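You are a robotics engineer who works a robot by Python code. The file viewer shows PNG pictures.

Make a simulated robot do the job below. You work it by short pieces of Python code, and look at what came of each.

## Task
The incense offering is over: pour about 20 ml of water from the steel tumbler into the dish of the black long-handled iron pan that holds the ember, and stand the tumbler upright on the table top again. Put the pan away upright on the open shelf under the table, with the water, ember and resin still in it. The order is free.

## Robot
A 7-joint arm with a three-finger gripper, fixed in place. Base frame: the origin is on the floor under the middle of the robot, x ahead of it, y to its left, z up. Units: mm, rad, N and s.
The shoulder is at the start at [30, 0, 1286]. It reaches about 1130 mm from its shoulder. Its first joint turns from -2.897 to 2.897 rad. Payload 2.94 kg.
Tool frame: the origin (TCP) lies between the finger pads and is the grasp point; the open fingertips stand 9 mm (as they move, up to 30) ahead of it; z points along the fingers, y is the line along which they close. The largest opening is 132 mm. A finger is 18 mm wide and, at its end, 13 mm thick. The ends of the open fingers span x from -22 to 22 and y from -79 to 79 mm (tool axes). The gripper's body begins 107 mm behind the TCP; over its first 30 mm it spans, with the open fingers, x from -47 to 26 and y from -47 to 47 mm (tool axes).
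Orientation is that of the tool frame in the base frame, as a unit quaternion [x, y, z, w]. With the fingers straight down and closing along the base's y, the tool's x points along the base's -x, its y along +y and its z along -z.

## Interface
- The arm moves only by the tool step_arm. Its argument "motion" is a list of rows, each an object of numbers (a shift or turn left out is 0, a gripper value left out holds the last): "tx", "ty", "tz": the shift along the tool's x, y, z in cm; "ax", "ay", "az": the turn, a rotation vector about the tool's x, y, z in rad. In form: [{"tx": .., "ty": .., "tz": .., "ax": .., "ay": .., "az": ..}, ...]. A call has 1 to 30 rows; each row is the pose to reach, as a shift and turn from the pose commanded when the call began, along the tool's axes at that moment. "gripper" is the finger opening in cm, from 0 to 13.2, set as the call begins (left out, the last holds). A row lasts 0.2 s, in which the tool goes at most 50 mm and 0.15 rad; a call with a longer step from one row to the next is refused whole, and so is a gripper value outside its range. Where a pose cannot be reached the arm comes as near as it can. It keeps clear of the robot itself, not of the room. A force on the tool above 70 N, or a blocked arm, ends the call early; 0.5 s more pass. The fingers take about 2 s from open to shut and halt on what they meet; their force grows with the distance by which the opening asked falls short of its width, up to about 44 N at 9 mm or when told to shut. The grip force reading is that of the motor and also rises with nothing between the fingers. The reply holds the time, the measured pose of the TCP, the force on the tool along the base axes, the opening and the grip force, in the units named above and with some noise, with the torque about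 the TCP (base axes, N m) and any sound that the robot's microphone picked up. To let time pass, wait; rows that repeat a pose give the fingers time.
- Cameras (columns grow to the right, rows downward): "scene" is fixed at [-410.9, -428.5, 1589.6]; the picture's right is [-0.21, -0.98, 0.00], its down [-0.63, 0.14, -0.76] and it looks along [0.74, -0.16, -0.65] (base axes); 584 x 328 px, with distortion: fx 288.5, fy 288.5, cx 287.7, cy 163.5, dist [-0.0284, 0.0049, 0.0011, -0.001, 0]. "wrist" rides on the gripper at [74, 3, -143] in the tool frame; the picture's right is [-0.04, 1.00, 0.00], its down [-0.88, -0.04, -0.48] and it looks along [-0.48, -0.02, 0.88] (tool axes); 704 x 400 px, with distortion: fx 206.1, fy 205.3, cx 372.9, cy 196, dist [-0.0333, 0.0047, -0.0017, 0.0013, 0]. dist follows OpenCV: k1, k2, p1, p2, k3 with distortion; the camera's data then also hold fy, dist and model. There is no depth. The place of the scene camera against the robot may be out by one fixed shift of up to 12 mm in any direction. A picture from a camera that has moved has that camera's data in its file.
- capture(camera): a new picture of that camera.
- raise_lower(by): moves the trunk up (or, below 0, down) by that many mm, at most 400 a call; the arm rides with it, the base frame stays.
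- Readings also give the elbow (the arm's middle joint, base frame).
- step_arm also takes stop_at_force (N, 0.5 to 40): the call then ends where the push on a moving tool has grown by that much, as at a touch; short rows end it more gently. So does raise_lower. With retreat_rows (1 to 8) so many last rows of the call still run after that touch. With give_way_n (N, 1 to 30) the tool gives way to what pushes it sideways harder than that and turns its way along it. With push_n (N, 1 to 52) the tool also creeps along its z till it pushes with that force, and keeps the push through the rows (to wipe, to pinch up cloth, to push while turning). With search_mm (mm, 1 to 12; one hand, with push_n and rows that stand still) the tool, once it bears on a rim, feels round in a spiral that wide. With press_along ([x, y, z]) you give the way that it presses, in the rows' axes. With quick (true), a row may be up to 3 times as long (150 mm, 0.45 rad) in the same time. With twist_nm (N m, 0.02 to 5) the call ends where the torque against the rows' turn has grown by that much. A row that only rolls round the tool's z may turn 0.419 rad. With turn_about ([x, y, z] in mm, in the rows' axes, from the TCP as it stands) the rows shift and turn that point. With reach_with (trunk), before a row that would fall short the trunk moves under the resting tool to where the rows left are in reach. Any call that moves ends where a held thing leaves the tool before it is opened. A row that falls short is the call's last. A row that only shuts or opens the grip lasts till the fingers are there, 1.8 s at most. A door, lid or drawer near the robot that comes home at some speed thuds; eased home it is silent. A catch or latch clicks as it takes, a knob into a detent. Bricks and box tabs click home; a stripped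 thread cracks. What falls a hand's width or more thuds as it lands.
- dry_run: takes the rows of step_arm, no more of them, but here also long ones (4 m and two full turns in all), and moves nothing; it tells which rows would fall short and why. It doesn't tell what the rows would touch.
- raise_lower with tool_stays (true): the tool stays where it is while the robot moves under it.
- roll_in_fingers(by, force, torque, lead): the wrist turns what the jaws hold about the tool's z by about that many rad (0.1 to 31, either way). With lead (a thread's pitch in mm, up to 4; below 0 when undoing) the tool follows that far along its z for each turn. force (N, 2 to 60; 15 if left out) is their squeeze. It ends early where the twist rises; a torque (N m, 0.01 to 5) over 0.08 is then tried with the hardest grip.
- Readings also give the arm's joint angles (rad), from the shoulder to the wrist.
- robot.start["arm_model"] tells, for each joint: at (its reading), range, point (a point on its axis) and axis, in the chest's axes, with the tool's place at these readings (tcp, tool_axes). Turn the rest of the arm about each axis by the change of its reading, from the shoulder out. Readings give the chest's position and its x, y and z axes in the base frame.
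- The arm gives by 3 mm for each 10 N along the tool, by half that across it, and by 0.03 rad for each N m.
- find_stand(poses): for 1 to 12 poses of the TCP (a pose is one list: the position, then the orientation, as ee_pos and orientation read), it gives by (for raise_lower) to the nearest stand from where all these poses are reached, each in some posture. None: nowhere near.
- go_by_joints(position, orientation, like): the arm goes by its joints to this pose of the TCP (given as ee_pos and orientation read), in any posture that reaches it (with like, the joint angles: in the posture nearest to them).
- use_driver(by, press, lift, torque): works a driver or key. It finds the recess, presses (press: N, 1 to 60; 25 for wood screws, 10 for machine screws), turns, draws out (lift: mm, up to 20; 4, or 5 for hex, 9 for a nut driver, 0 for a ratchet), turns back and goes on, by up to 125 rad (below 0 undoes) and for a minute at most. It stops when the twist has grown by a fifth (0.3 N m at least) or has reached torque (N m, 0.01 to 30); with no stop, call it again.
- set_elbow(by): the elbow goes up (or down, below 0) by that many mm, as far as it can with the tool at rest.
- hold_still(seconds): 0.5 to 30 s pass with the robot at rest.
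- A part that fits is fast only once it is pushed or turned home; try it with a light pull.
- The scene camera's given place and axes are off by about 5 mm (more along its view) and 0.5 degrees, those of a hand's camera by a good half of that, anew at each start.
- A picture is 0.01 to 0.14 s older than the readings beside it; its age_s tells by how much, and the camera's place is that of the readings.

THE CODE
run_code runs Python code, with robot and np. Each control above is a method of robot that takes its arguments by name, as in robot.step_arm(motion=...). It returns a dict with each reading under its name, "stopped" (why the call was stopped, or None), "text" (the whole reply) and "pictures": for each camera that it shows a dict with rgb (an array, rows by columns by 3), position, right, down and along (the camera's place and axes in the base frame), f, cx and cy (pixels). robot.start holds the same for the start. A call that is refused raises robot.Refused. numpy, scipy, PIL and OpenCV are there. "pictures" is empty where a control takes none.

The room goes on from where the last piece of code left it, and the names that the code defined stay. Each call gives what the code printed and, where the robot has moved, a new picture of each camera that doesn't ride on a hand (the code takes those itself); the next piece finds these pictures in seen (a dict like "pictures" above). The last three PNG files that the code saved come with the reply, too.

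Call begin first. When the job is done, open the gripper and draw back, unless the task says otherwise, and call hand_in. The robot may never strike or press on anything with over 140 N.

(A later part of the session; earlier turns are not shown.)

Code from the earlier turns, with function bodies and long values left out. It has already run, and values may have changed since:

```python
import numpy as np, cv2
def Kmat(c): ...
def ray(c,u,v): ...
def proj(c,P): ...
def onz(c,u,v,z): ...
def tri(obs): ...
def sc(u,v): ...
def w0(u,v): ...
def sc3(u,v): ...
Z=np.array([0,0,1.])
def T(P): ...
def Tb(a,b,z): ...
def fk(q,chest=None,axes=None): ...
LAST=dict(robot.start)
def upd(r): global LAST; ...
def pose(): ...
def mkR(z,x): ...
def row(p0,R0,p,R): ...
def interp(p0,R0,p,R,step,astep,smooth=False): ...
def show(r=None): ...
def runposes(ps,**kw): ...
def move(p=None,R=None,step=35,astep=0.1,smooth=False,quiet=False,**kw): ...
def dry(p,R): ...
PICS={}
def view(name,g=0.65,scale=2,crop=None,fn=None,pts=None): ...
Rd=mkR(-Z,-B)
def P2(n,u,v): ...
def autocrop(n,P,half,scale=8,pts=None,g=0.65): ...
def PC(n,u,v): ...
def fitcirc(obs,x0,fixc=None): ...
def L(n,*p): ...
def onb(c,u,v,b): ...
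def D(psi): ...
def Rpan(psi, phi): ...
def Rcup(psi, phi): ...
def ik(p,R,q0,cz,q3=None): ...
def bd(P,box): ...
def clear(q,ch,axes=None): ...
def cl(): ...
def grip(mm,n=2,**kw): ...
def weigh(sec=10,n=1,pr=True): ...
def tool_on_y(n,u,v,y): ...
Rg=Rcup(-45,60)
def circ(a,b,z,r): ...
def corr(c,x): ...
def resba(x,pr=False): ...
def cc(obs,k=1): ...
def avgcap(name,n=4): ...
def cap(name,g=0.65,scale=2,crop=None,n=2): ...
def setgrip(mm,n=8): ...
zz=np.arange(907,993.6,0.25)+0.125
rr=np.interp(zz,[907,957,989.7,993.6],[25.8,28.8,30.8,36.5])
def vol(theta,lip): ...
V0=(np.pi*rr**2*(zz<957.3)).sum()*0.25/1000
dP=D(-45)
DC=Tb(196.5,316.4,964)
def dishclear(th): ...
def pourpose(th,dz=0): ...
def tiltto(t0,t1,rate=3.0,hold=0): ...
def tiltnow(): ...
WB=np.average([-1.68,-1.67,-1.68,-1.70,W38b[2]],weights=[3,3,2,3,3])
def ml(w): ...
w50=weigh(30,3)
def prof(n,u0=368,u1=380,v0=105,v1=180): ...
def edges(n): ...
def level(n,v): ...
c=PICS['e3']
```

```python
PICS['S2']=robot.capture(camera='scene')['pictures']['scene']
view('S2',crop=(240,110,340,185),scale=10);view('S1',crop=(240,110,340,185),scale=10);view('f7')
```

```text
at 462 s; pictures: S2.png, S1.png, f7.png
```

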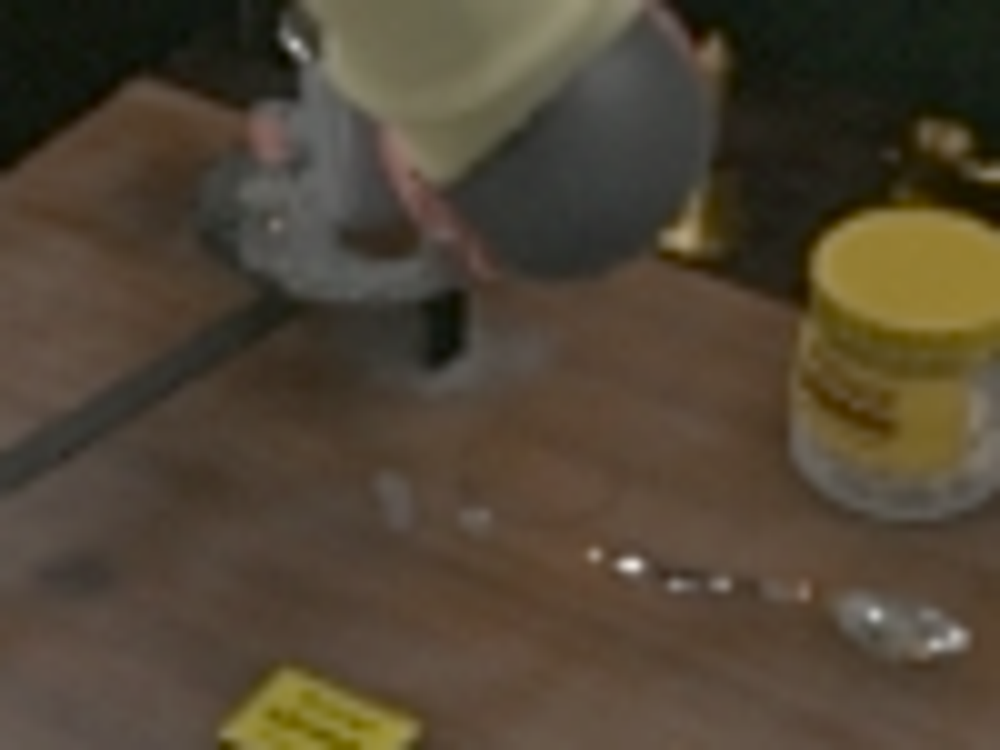

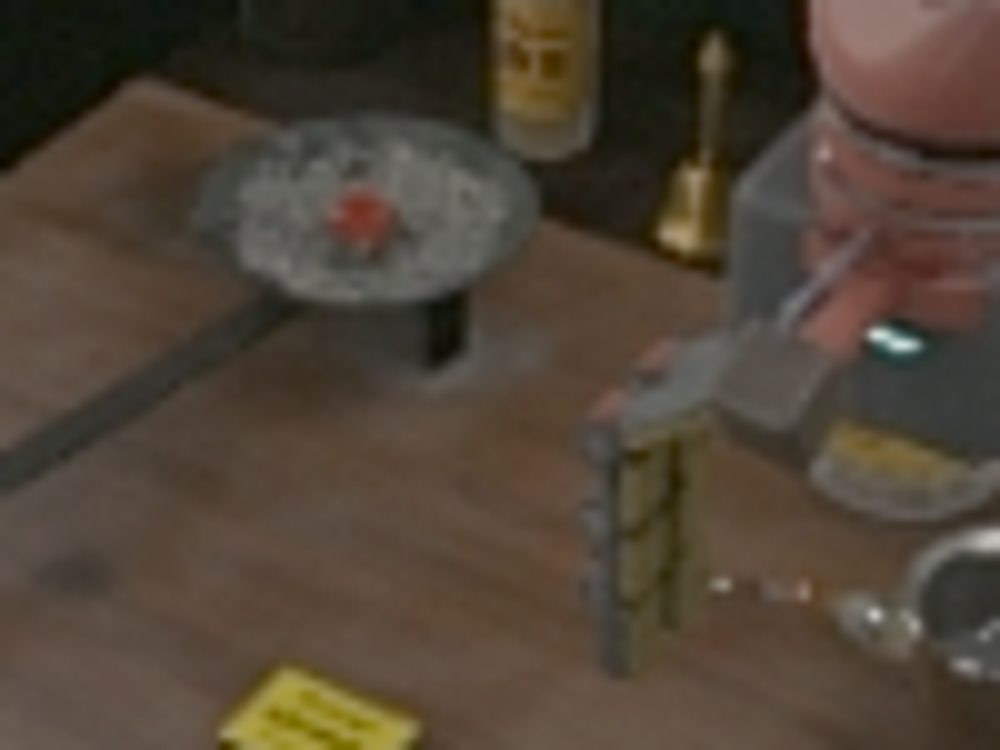

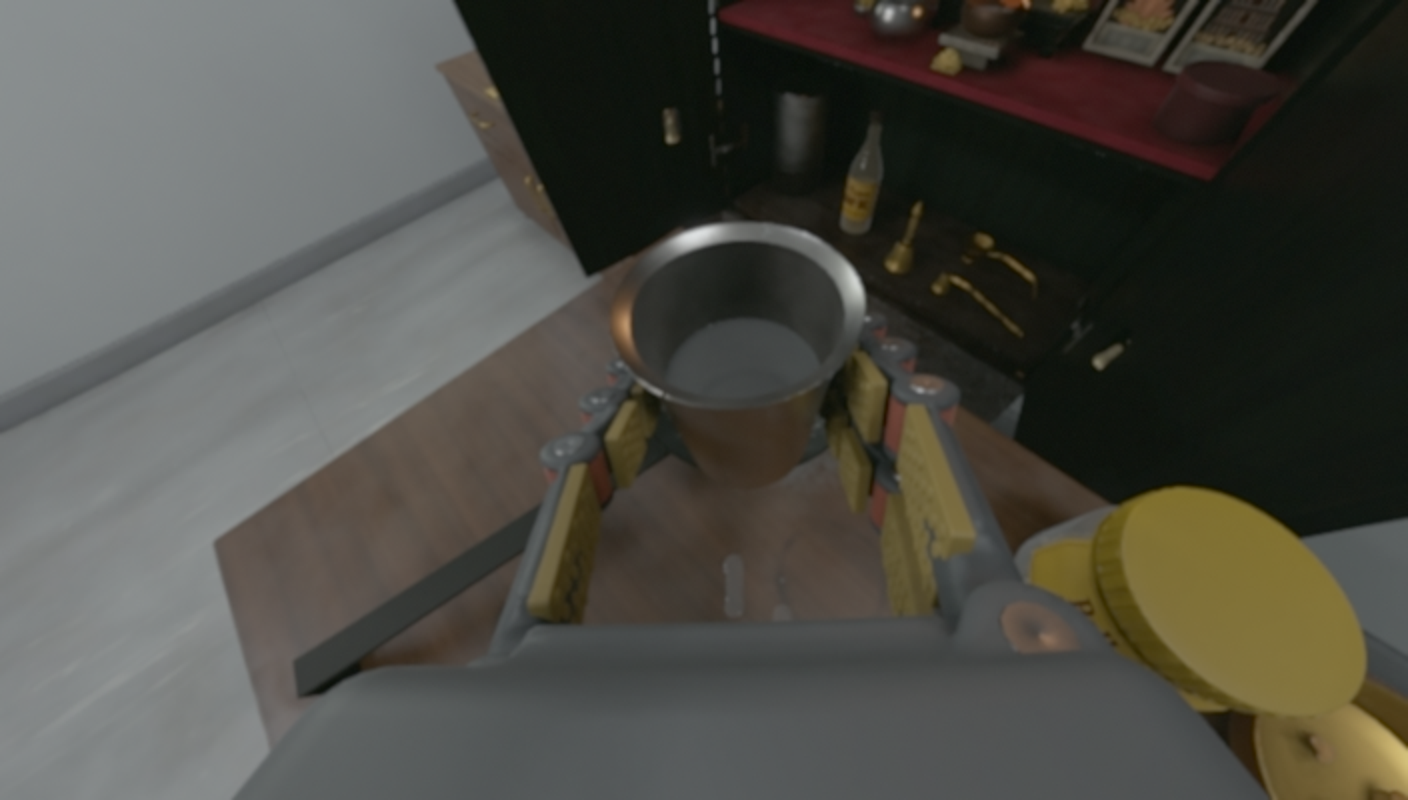

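```python
sd=np.cross(dP,Z)
def rel(P): return np.array([(P-DC)@dP,(P-DC)@sd,P[2]]).round(1)
for uv in ((734,556),(734,616),(724,590),(745,590),(781,605),(781,580),(772,617),(791,617)): print(uv,rel(onz(*P2('f7',*uv),905)))
for uv in ((388,478),(400,522),(476,518)): print(rel(onz(PICS['S2'],uv[0]/10+240-.45,uv[1]/10+110-.45,900)))
for t in (48,50):
    p,R=pourpose(t);t=np.radians(t);ax=dP*np.sin(t)+Z*np.cos(t);fw=dP*np.cos(t)-Z*np.sin(t)
    print('lip',rel(p+41.6*ax+36.5*fw),'foot',rel(p-47*ax+27*fw))
view('f7',crop=(330,255,430,320),scale=10,fn='x1.png');view('f0',crop=(330,255,430,320),scale=10,fn='x0.png')
# pool size at 50 deg
c=PICS['f6']
for uv in ((336,290),(483,262),(410,200)): print('pool',rel(onz(c,uv[0]/3+230-.33,uv[1]/3-.33,950)))
```

```text
(734, 556) [-94.  -11.3 905. ]
(734, 616) [-126.2  -11.9  905. ]
(724, 590) [-112.6  -17.4  905. ]
(745, 590) [-112.9   -5.3  905. ]
(781, 605) [-121.4   14.8  905. ]
(781, 580) [-108.3   15.7  905. ]
(772, 617) [-127.3    9.3  905. ]
(791, 617) [-127.7   19.9  905. ]
[-93.4 -16.2 900. ]
[-119.8  -17.1  900. ]
[-124.   11.  900.]
lip [ -17.    0. 1014.] foot [-89.2   0.  961.8]
lip [ -17.    0. 1013.] foot [-91.    0.  963.3]
pool [  0.9 -24.3 950. ]
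pool [  6.7  21.6 950. ]
pool [ 24.7   0.  950. ]
at 462 s; pictures: x1.png, x0.png
```

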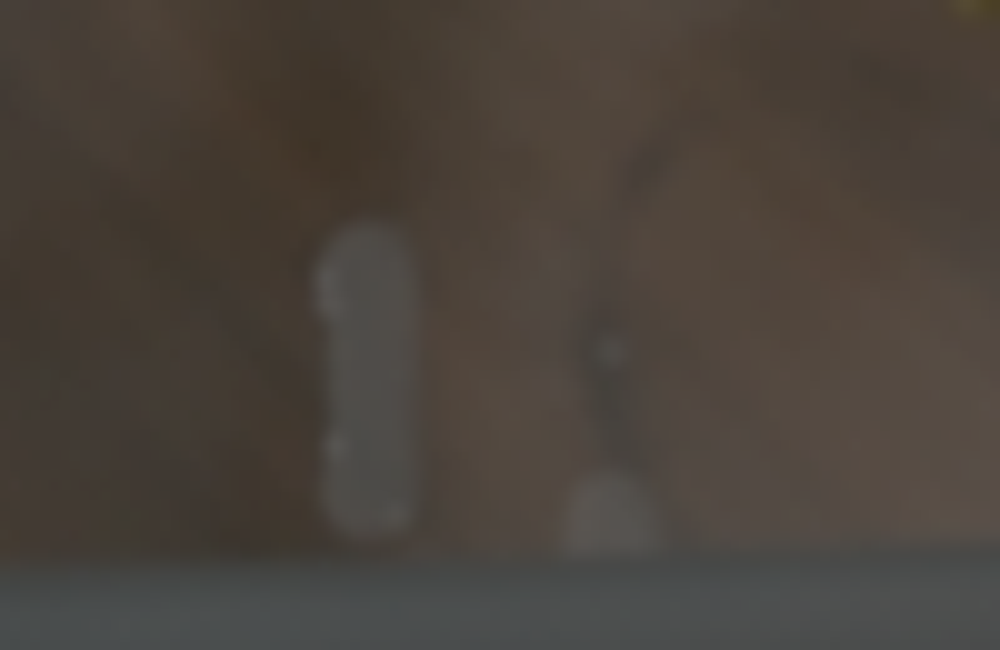

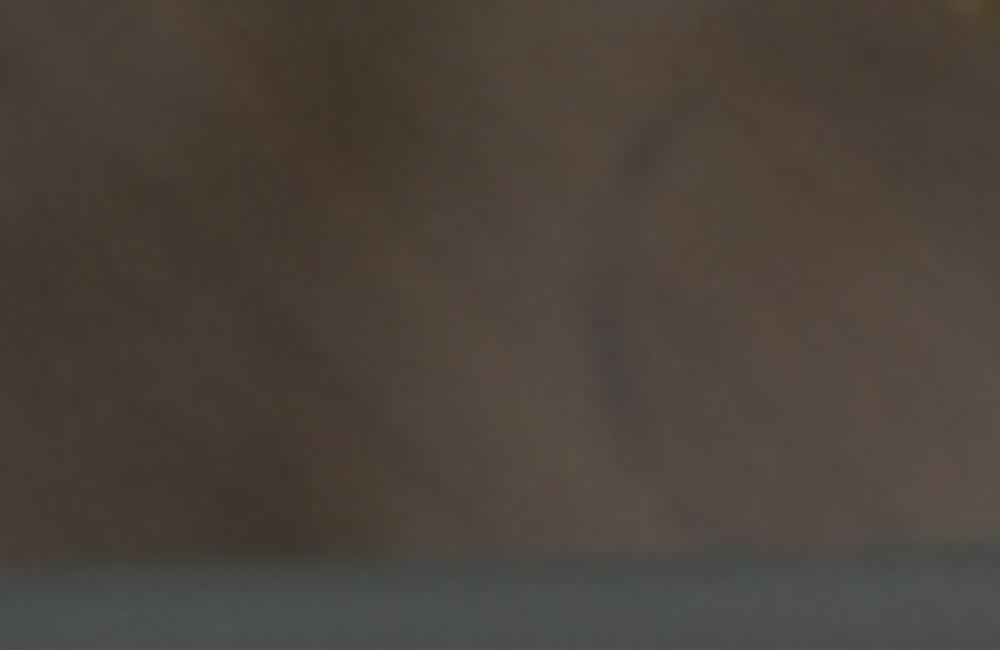

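```python
DC=DC+1.5*dP
def pp(th,lx,fz=969.5):
    t=np.radians(th);ax=dP*np.sin(t)+Z*np.cos(t);fw=dP*np.cos(t)-Z*np.sin(t)
    p=DC+lx*dP-41.6*ax-36.5*fw;foot=p-47*ax+27*fw;p=p+Z*(fz-foot[2])
    return p,Rcup(-45,60-th)
for th,lx in ((0,16),(20,16),(46,16),(54.5,16),(54.5,27),(44,27),(0,27)):
    p,R=pp(th,lx);t=np.radians(th);ax=dP*np.sin(t)+Z*np.cos(t);fw=dP*np.cos(t)-Z*np.sin(t)
    print(th,lx,'tcp',rel(p),'lip',rel(p+41.6*ax+36.5*fw),'foot',rel(p-47*ax+27*fw))
move(*pp(0,16,980),step=8,smooth=True)
runposes([pp(t,16,np.interp(t,[0,46],[980,969.5])) for t in np.linspace(0,46,26)[1:]]);show();print(tiltnow())
print(weigh(3,1))
avgcap('h0',2);view('h0',crop=(200,0,550,300),scale=3,pts=circ(*T(DC)[:2],964,67))
```

```text
0 16 tcp [ -20.5    0.  1016.5] lip [  16.    -0.  1058.1] foot [  6.5   0.  969.5]
20 16 tcp [ -32.5    0.  1022.9] lip [  16.    -0.  1049.5] foot [-23.2   0.  969.5]
46 16 tcp [ -39.3    0.  1021.6] lip [  16.    -0.  1024.2] foot [-54.3   0.  969.5]
54.5 16 tcp [ -39.1    0.  1018.8] lip [  16.    -0.  1013.2] foot [-61.6   0.  969.5]
54.5 27 tcp [ -28.1    0.  1018.8] lip [  27.     0.  1013.2] foot [-50.6   0.  969.5]
44 27 tcp [ -28.1    0.  1022.1] lip [  27.     0.  1026.6] foot [-41.4   0.  969.5]
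0 27 tcp [  -9.5    0.  1016.5] lip [  27.     0.  1058.1] foot [ 17.5   0.  969.5]
t 463.4 T [ 210.   302.1 1027.4] z [-0.619  0.607 -0.498] x [-0.354  0.35   0.867] F [0.1, 0.0, -1.6] M [0.0, 0.03, 0.03] op 60.3 32.1 q [1.196, 0.812, 0.511, 1.288, 1.587, 0.951, 0.618] elb [ 273.  -94. 1497.] stop None
t 468.8 T [ 222.3  290.2 1022. ] z [-0.167  0.173 -0.971] x [-0.682  0.691  0.24 ] F [-0.3, -0.7, -1.5] M [-0.02, -0.03, -0.01] op 60.3 32.2 q [0.991, 0.855, 0.183, 1.339, 0.335, 0.653, 1.887] elb [ 196.  -75. 1556.] stop None
(46.1, 0.18)
[[0.0, -0.05, -1.69]] mean [0.0, -0.05, -1.69]
[ 0.   -0.05 -1.69]
Traceback (most recent call last):
  File "code35", line 13, in <module>
    avgcap('h0',2);view('h0',crop=(200,0,550,300),scale=3,pts=circ(*T(DC)[:2],964,67))
                                                              ~~~~^^^^^^^^^^^^^^^^^^^
  File "code21", line 14, in circ
    def circ(a,b,z,r): return np.array([Tb(a+r*np.cos(t),b+r*np.sin(t),z) for t in th])
                                                                                   ^^
TypeError: 'int' object is not iterable
at 472 s; pictures: scene
```

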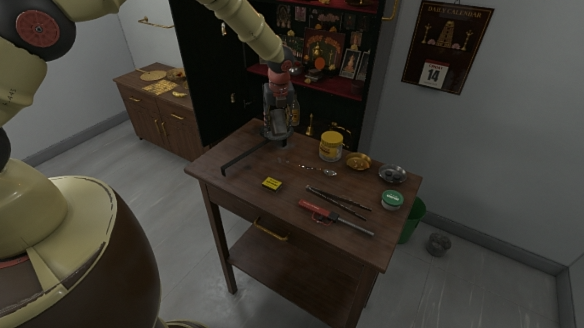

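```python
def circ(a,b,z,r): return np.array([Tb(a+r*np.cos(t),b+r*np.sin(t),z) for t in np.linspace(0,2*np.pi,36,endpoint=False)])
view('h0',crop=(200,0,550,300),scale=3,pts=circ(*T(DC)[:2],964,67))
```

```text
at 472 s; pictures: h0.png
```

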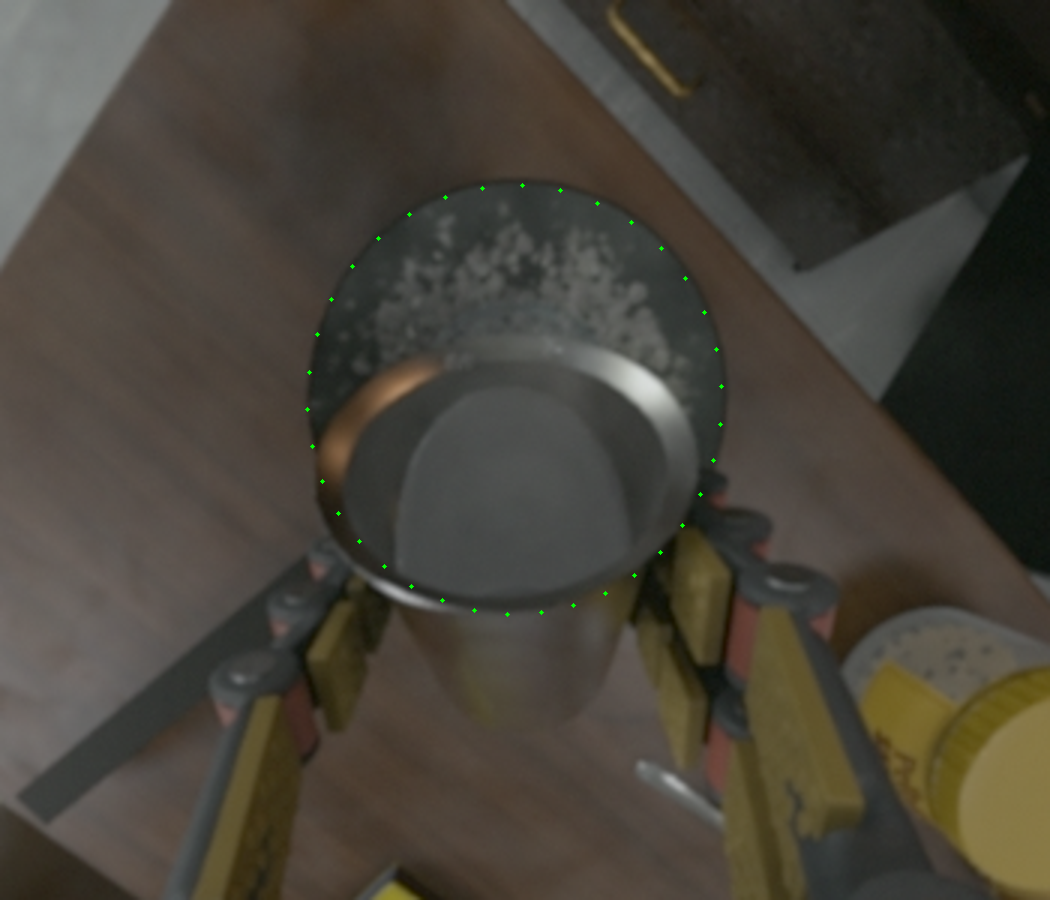

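```python
ps=[pp(49,18),pp(52,19),pp(54.5,20)]+[pp(54.5,l) for l in (22,24,26,27,28,28)]
runposes(ps);t1=LAST['clock'];tl=tiltnow()
avgcap('h1',1)
ps=[pp(54.5,28)]*8+[pp(51,28),pp(47.5,28),pp(44,28),pp(42,28)]
runposes(ps);print(t1,tl,LAST['clock'],tiltnow())
avgcap('h2',1)
upd(robot.hold_still(seconds=5))
runposes([pp(t,28,np.interp(t,[0,42],[975,969.5])) for t in np.linspace(42,0,22)[1:]]);show();print(tiltnow())
upd(robot.hold_still(seconds=3))
w2=weigh(30,3);print(ml(w2))
avgcap('h3',8);print(edges('h3'))
view('h1',crop=(230,0,520,260),scale=3);view('h2',crop=(230,0,520,260),scale=3);view('h3')
```

```text
473.9 (54.49, -0.05) 477.0 (42.16, -0.05)
t 486.7 T [ 201.6  311.6 1022.2] z [-0.613  0.614 -0.498] x [-0.351  0.352  0.867] F [-0.9, -0.2, -0.8] M [0.0, -0.01, 0.01] op 60.3 32.7 q [1.175, 0.82, 0.524, 1.262, 1.606, 0.935, 0.621] elb [ 266.  -84. 1492.] stop None
(-0.16, 0.01)
[[0.06, -0.01, -1.42], [0.02, 0.0, -1.46], [0.01, -0.07, -1.42]] mean [0.03, -0.0267, -1.4333]
25.4
[np.float64(120.07697634160415), np.float64(163.83180073854174)]
at 580 s; pictures: scene, h1.png, h2.png, h3.png
```

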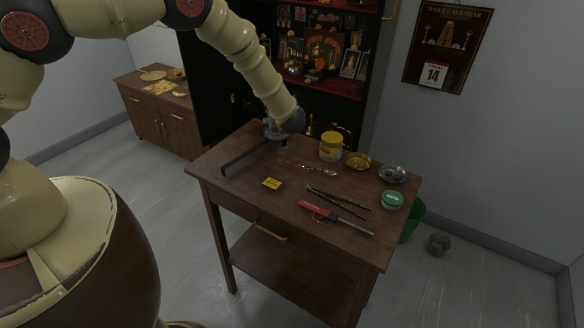

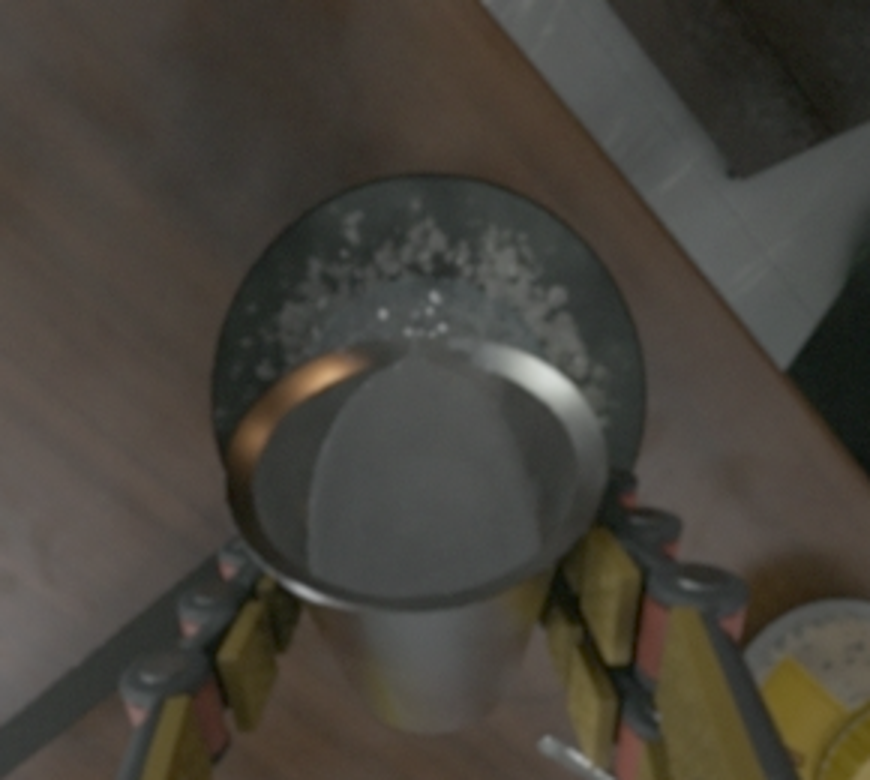

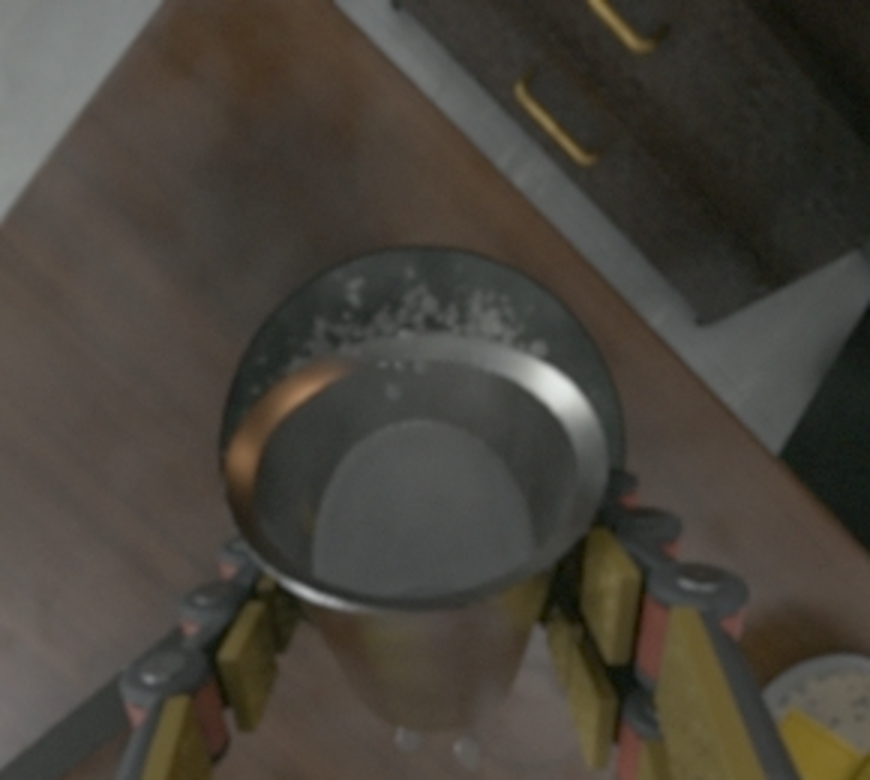

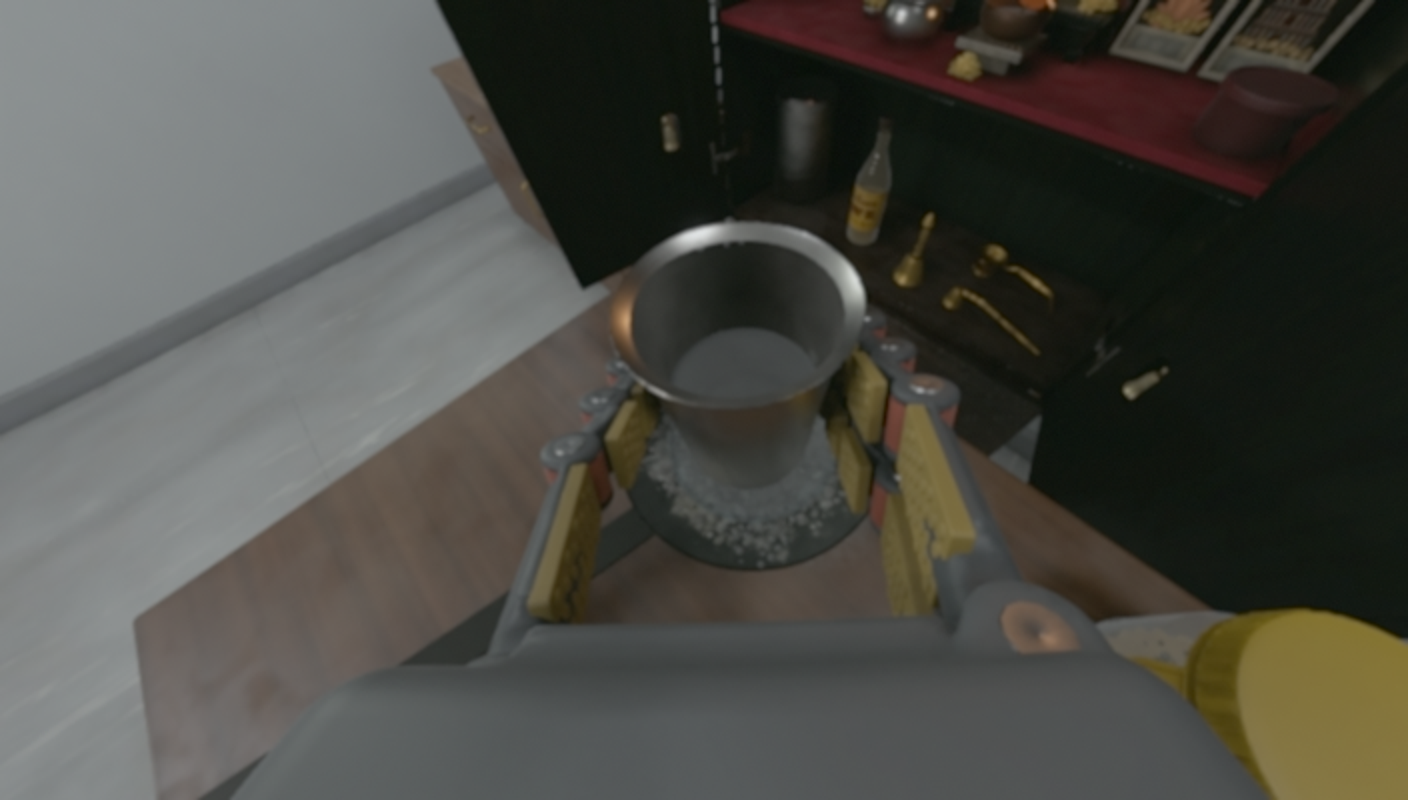

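```python
p,R=pose()
move(p+45*Z,Rg,step=10,smooth=True)
move(Tb(300,230,1065),Rg,step=15,smooth=True)
cap('h4')
move(Tb(519.3,202.8,1040),Rg,step=20,smooth=True)
w3=weigh(30,3);print(ml(w3),ml((w2+w3)/2))
avgcap('h5',8);print(edges('h5'));view('h5')
```

```text
t 581.5 T [ 200.6  310.9 1065.9] z [-0.611  0.615 -0.498] x [-0.353  0.352  0.867] F [0.2, 0.3, -2.5] M [0.01, 0.01, 0.01] op 60.3 32.1 q [1.173, 0.74, 0.51, 1.314, 1.574, 0.934, 0.677] elb [ 263. -101. 1529.] stop None
t 584.7 T [ 299.   229.6 1066.5] z [-0.614  0.614 -0.496] x [-0.352  0.35   0.868] F [0.0, 0.4, -1.4] M [-0.01, -0.05, -0.01] op 60.3 32.0 q [1.374, 0.696, 0.536, 1.377, 1.436, 1.035, 0.616] elb [ 324. -140. 1540.] stop None
t 589.4 T [ 519.3  204.3 1041.1] z [-0.612  0.608 -0.506] x [-0.356  0.36   0.862] F [0.0, -1.3, -0.9] M [-0.02, 0.02, 0.02] op 60.3 32.0 q [1.637, 1.051, 0.328, 0.977, 1.129, 1.257, 0.831] elb [ 437. -171. 1442.] stop None
[[0.04, 0.0, -1.45], [-0.03, -0.04, -1.45], [-0.02, 0.0, -1.43]] mean [-0.0033, -0.0133, -1.4433]
24.3 24.9
[np.float64(120.01787663352901), np.float64(163.9950226244344)]
at 679 s; pictures: scene, h4.png, h5.png
```

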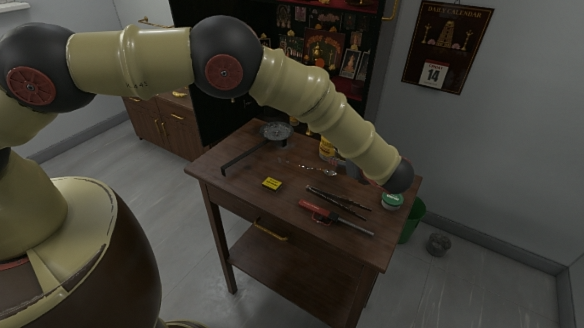

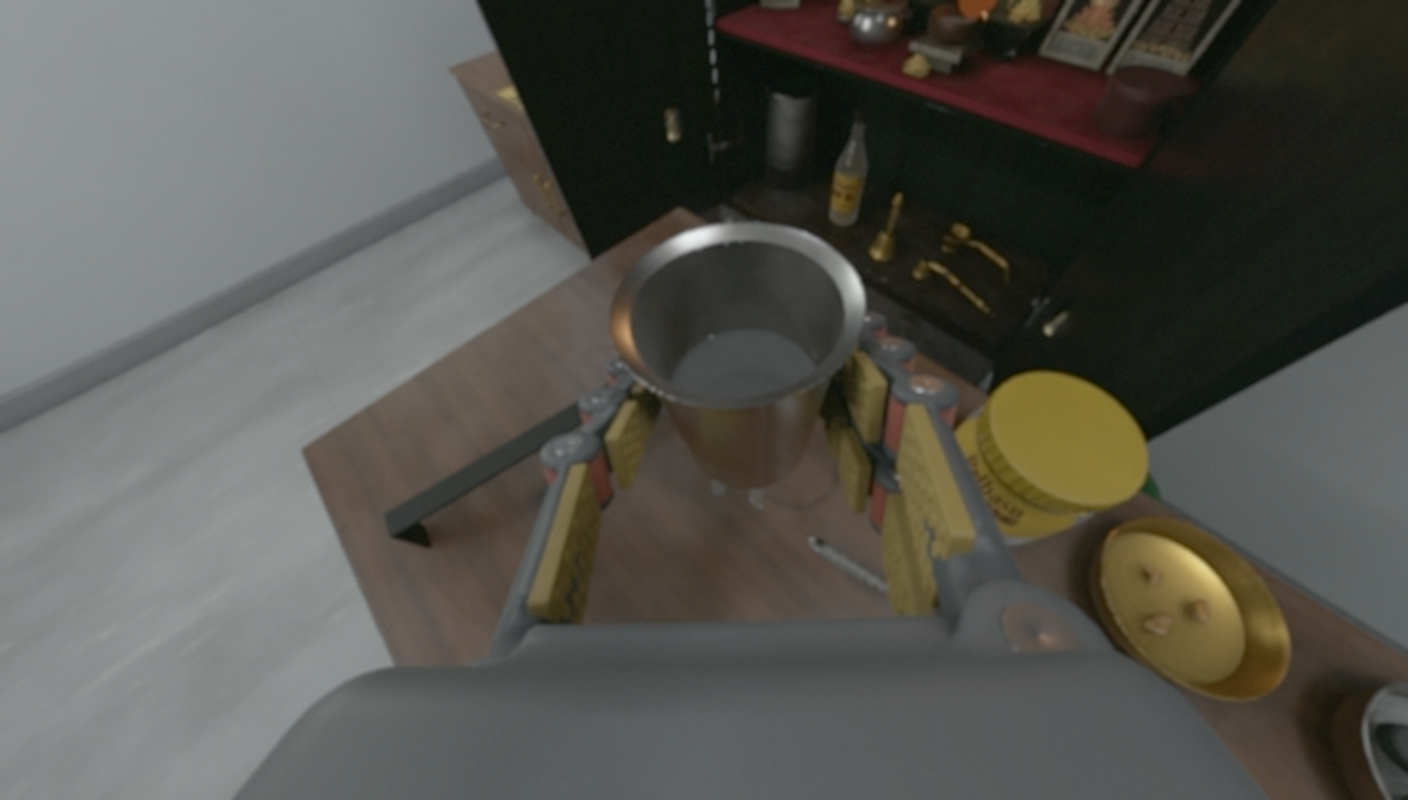

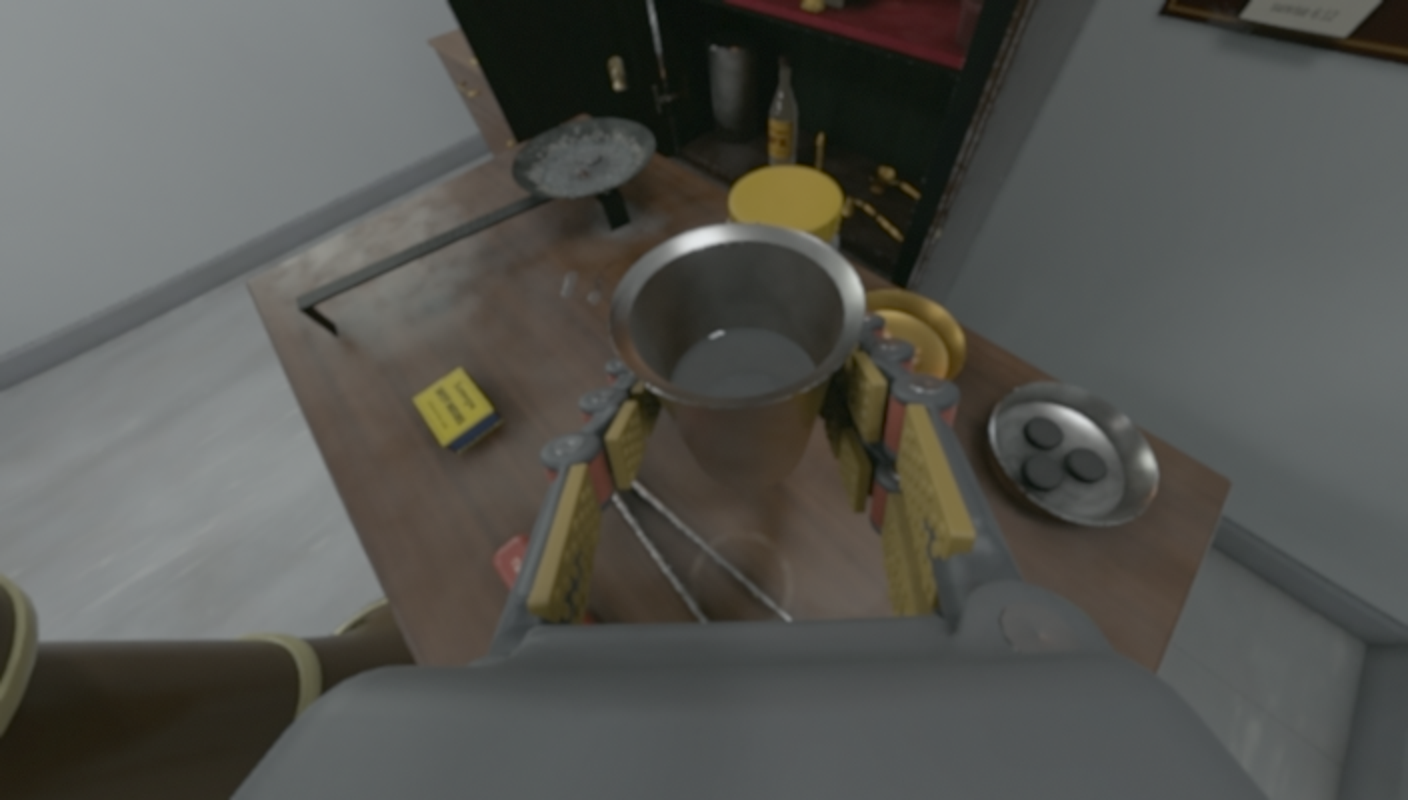

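```python
move(Tb(519.3,202.8,962),Rg,step=15,smooth=True)
move(Tb(519.3,202.8,955),Rg,step=3,stop_at_force=3)
def nudge(dv,hold=4):
    p,R=pose();t=R.T@dv/10;rw=dict(tx=float(t[0]),ty=float(t[1]),tz=float(t[2]))
    r=upd(robot.step_arm(motion=[rw]*(hold+1)));return r
for i in range(8):
    r=nudge(-1.0*Z,5);print(T(r['ee_pos']).round(1),r.get('mean force'))
    if r['mean force'][2]>-0.3: break
```

```text
t 681.8 T [519.3 201.4 961.2] z [-0.612  0.613 -0.5  ] x [-0.353  0.354  0.866] F [0.0, -0.1, -0.9] M [0.01, 0.04, 0.01] op 60.3 32.0 q [1.642, 1.199, 0.33, 0.883, 1.155, 1.236, 0.77] elb [ 443. -164. 1378.] stop None
t 682.7 T [519.5 202.1 955.3] z [-0.612  0.613 -0.5  ] x [-0.353  0.354  0.866] F [-0.1, 0.3, -1.4] M [-0.05, 0.0, -0.02] op 60.3 32.3 q [1.641, 1.215, 0.326, 0.871, 1.155, 1.236, 0.771] elb [ 448. -163. 1374.] stop None
[519.6 203.8 954.3] [0.05, 0.07, -1.39]
[519.6 204.5 954.3] [0.08, 0.04, -0.41]
[519.6 204.1 954.2] [0.87, -0.29, 2.92]
at 687 s; pictures: scene
```

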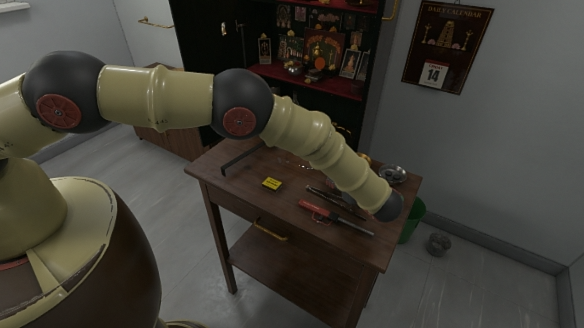

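```python
setgrip(64,5);setgrip(105,8)
cap('i0',crop=(230,60,520,300),scale=3)
p,R=pose()
move(p-90*Rg[:,2]+5*Z,Rg,step=15,smooth=True)
move(Tb(590,128,1120),Rg)
cap('i1')
print('zero',weigh(30,1))
```

```text
t 688.4 T [519.8 204.1 953.8] z [-0.615  0.615 -0.494] x [-0.347  0.351  0.87 ] F [-0.5, -0.2, -0.4] M [-0.02, 0.01, 0.0] op 63.8 0.1 q [1.641, 1.227, 0.321, 0.86, 1.157, 1.244, 0.777] elb [ 446. -165. 1370.] stop None
  mean [0.12, 0.11, 0.33]
t 691.0 T [519.4 203.8 953.8] z [-0.614  0.614 -0.496] x [-0.352  0.35   0.868] F [0.3, 0.1, 0.2] M [0.02, 0.02, 0.01] op 104.4 0.0 q [1.641, 1.223, 0.325, 0.866, 1.157, 1.239, 0.771] elb [ 445. -166. 1372.] stop None
  mean [0.02, -0.07, -0.01]
t 693.5 T [ 573.9  147.9 1003.5] z [-0.615  0.612 -0.498] x [-0.352  0.352  0.867] F [0.3, 0.2, 0.5] M [0.03, -0.04, 0.03] op 104.4 0.1 q [1.742, 1.154, 0.309, 0.897, 1.073, 1.325, 0.791] elb [ 472. -201. 1406.] stop None
t 694.7 T [ 590.7  127.  1118.8] z [-0.611  0.611 -0.502] x [-0.356  0.354  0.865] F [-0.1, 0.1, -0.2] M [-0.01, 0.02, 0.02] op 104.4 0.0 q [1.775, 0.96, 0.297, 1.007, 1.033, 1.391, 0.864] elb [ 460. -226. 1488.] stop None
[[-0.05, 0.0, -0.04]] mean [-0.05, 0.0, -0.04]
zero [-0.05  0.   -0.04]
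at 725 s; pictures: scene, i0.png, i1.png
```

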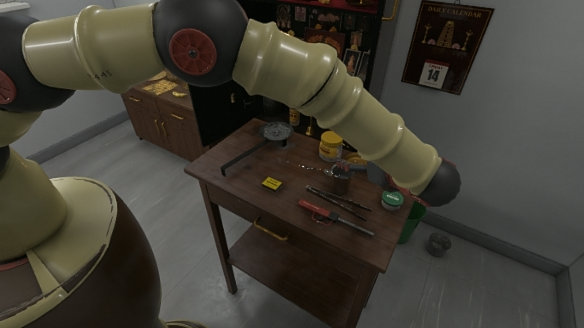

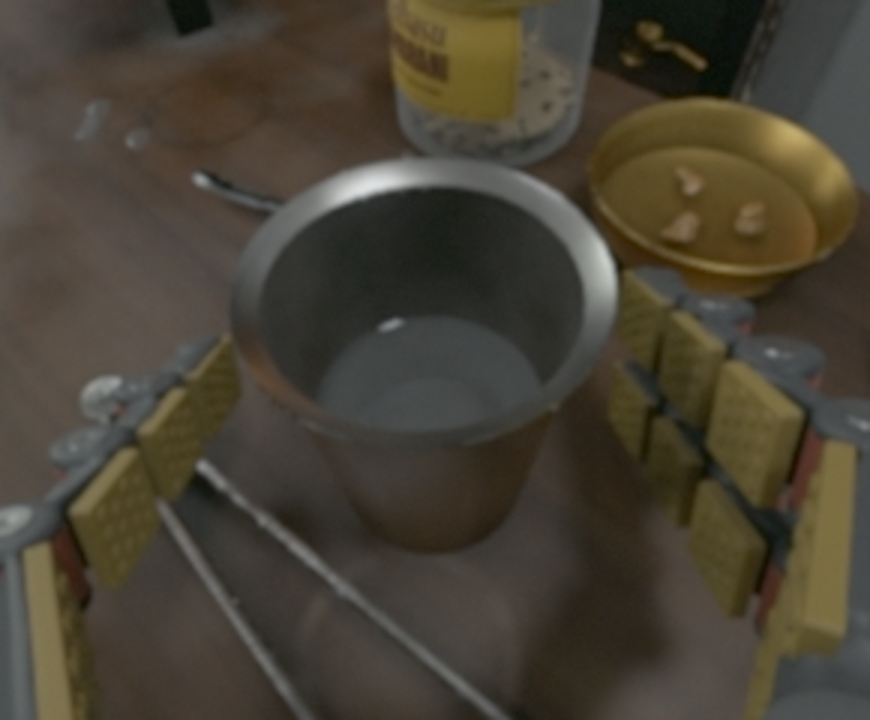

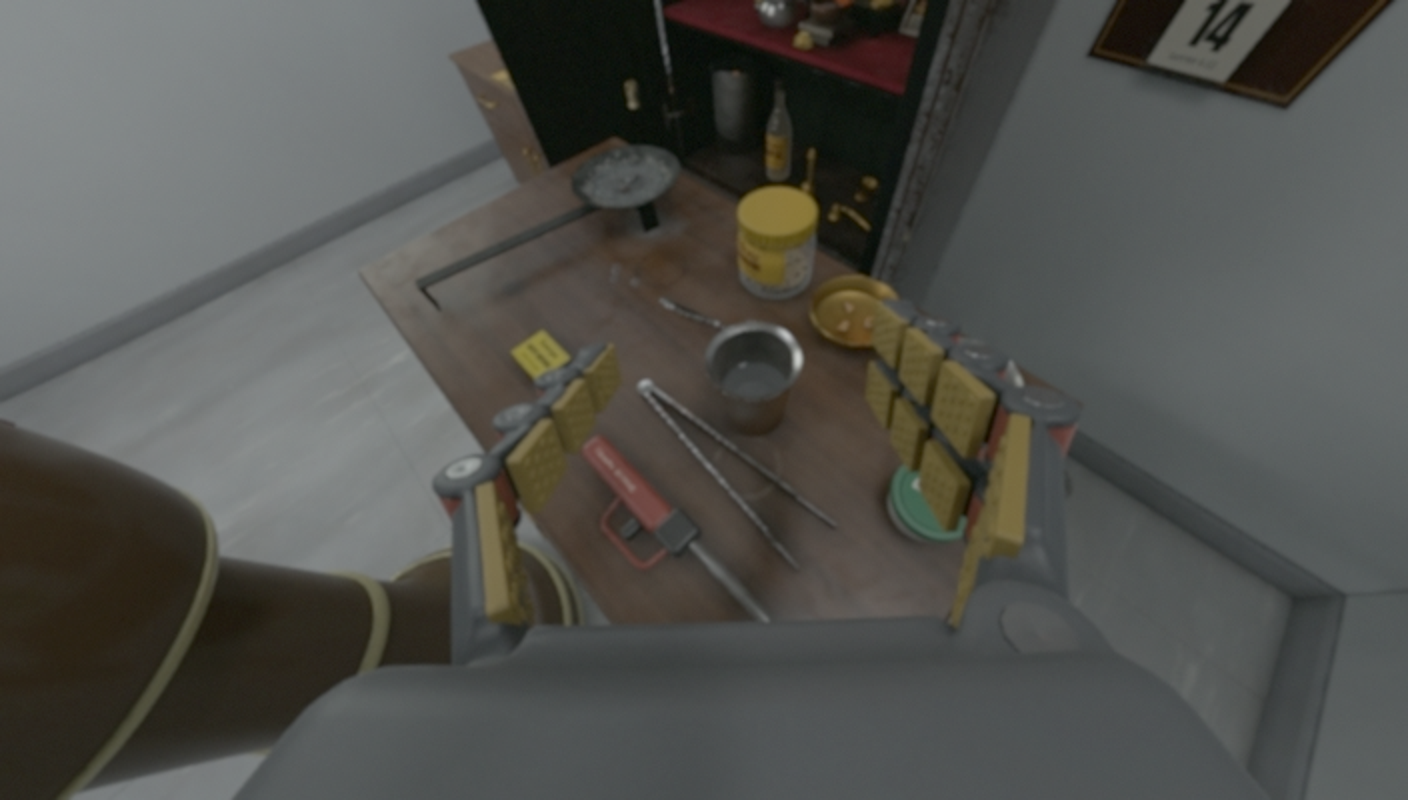

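```python
move(Tb(330,150,1150),Rcup(-45,10))
move(Tb(250,200,1130),Rd,astep=0.13)
move(Tb(197,330,1030),Rd);upd(robot.hold_still(seconds=0.5))
avgcap('j0');view('j0',crop=(250,20,480,230),scale=5)
move(Tb(175,170,1020),Rd);upd(robot.hold_still(seconds=0.5))
cap('j1',n=4)
```

```text
t 727.5 T [ 329.7  152.4 1148.8] z [-0.118  0.122 -0.986] x [-0.699  0.694  0.169] F [0.3, -1.1, 0.1] M [0.01, 0.05, -0.03] op 104.4 0.0 q [1.187, 0.426, 0.347, 1.543, 0.232, 0.77, 1.777] elb [ 228. -193. 1668.] stop None
t 731.8 T [ 249.5  199.3 1130.1] z [-0.002 -0.001 -1.   ] x [-0.004 -1.     0.001] F [-0.4, 0.3, 0.0] M [0.03, -0.02, -0.03] op 104.4 0.1 q [0.981, 0.52, 0.356, 1.396, 0.003, 0.866, -0.208] elb [ 177. -144. 1634.] stop None
t 733.3 T [ 195.5  330.  1029.1] z [-0.001 -0.009 -1.   ] x [-0.002 -1.     0.009] F [0.7, 0.2, -0.6] M [0.0, 0.02, 0.0] op 104.4 0.1 q [0.878, 0.958, 0.243, 0.963, 0.002, 0.976, -0.105] elb [ 156.  -44. 1502.] stop None
t 735.3 T [ 177.4  171.1 1019.9] z [-0.001  0.002 -1.   ] x [-0.001 -1.    -0.002] F [-0.4, 0.1, 0.8] M [0.0, 0.02, -0.01] op 104.4 0.2 q [0.876, 0.562, 0.478, 1.459, 0.003, 0.639, -0.105] elb [ 151. -116. 1602.] stop None
at 736 s; pictures: scene, j0.png, j1.png
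```

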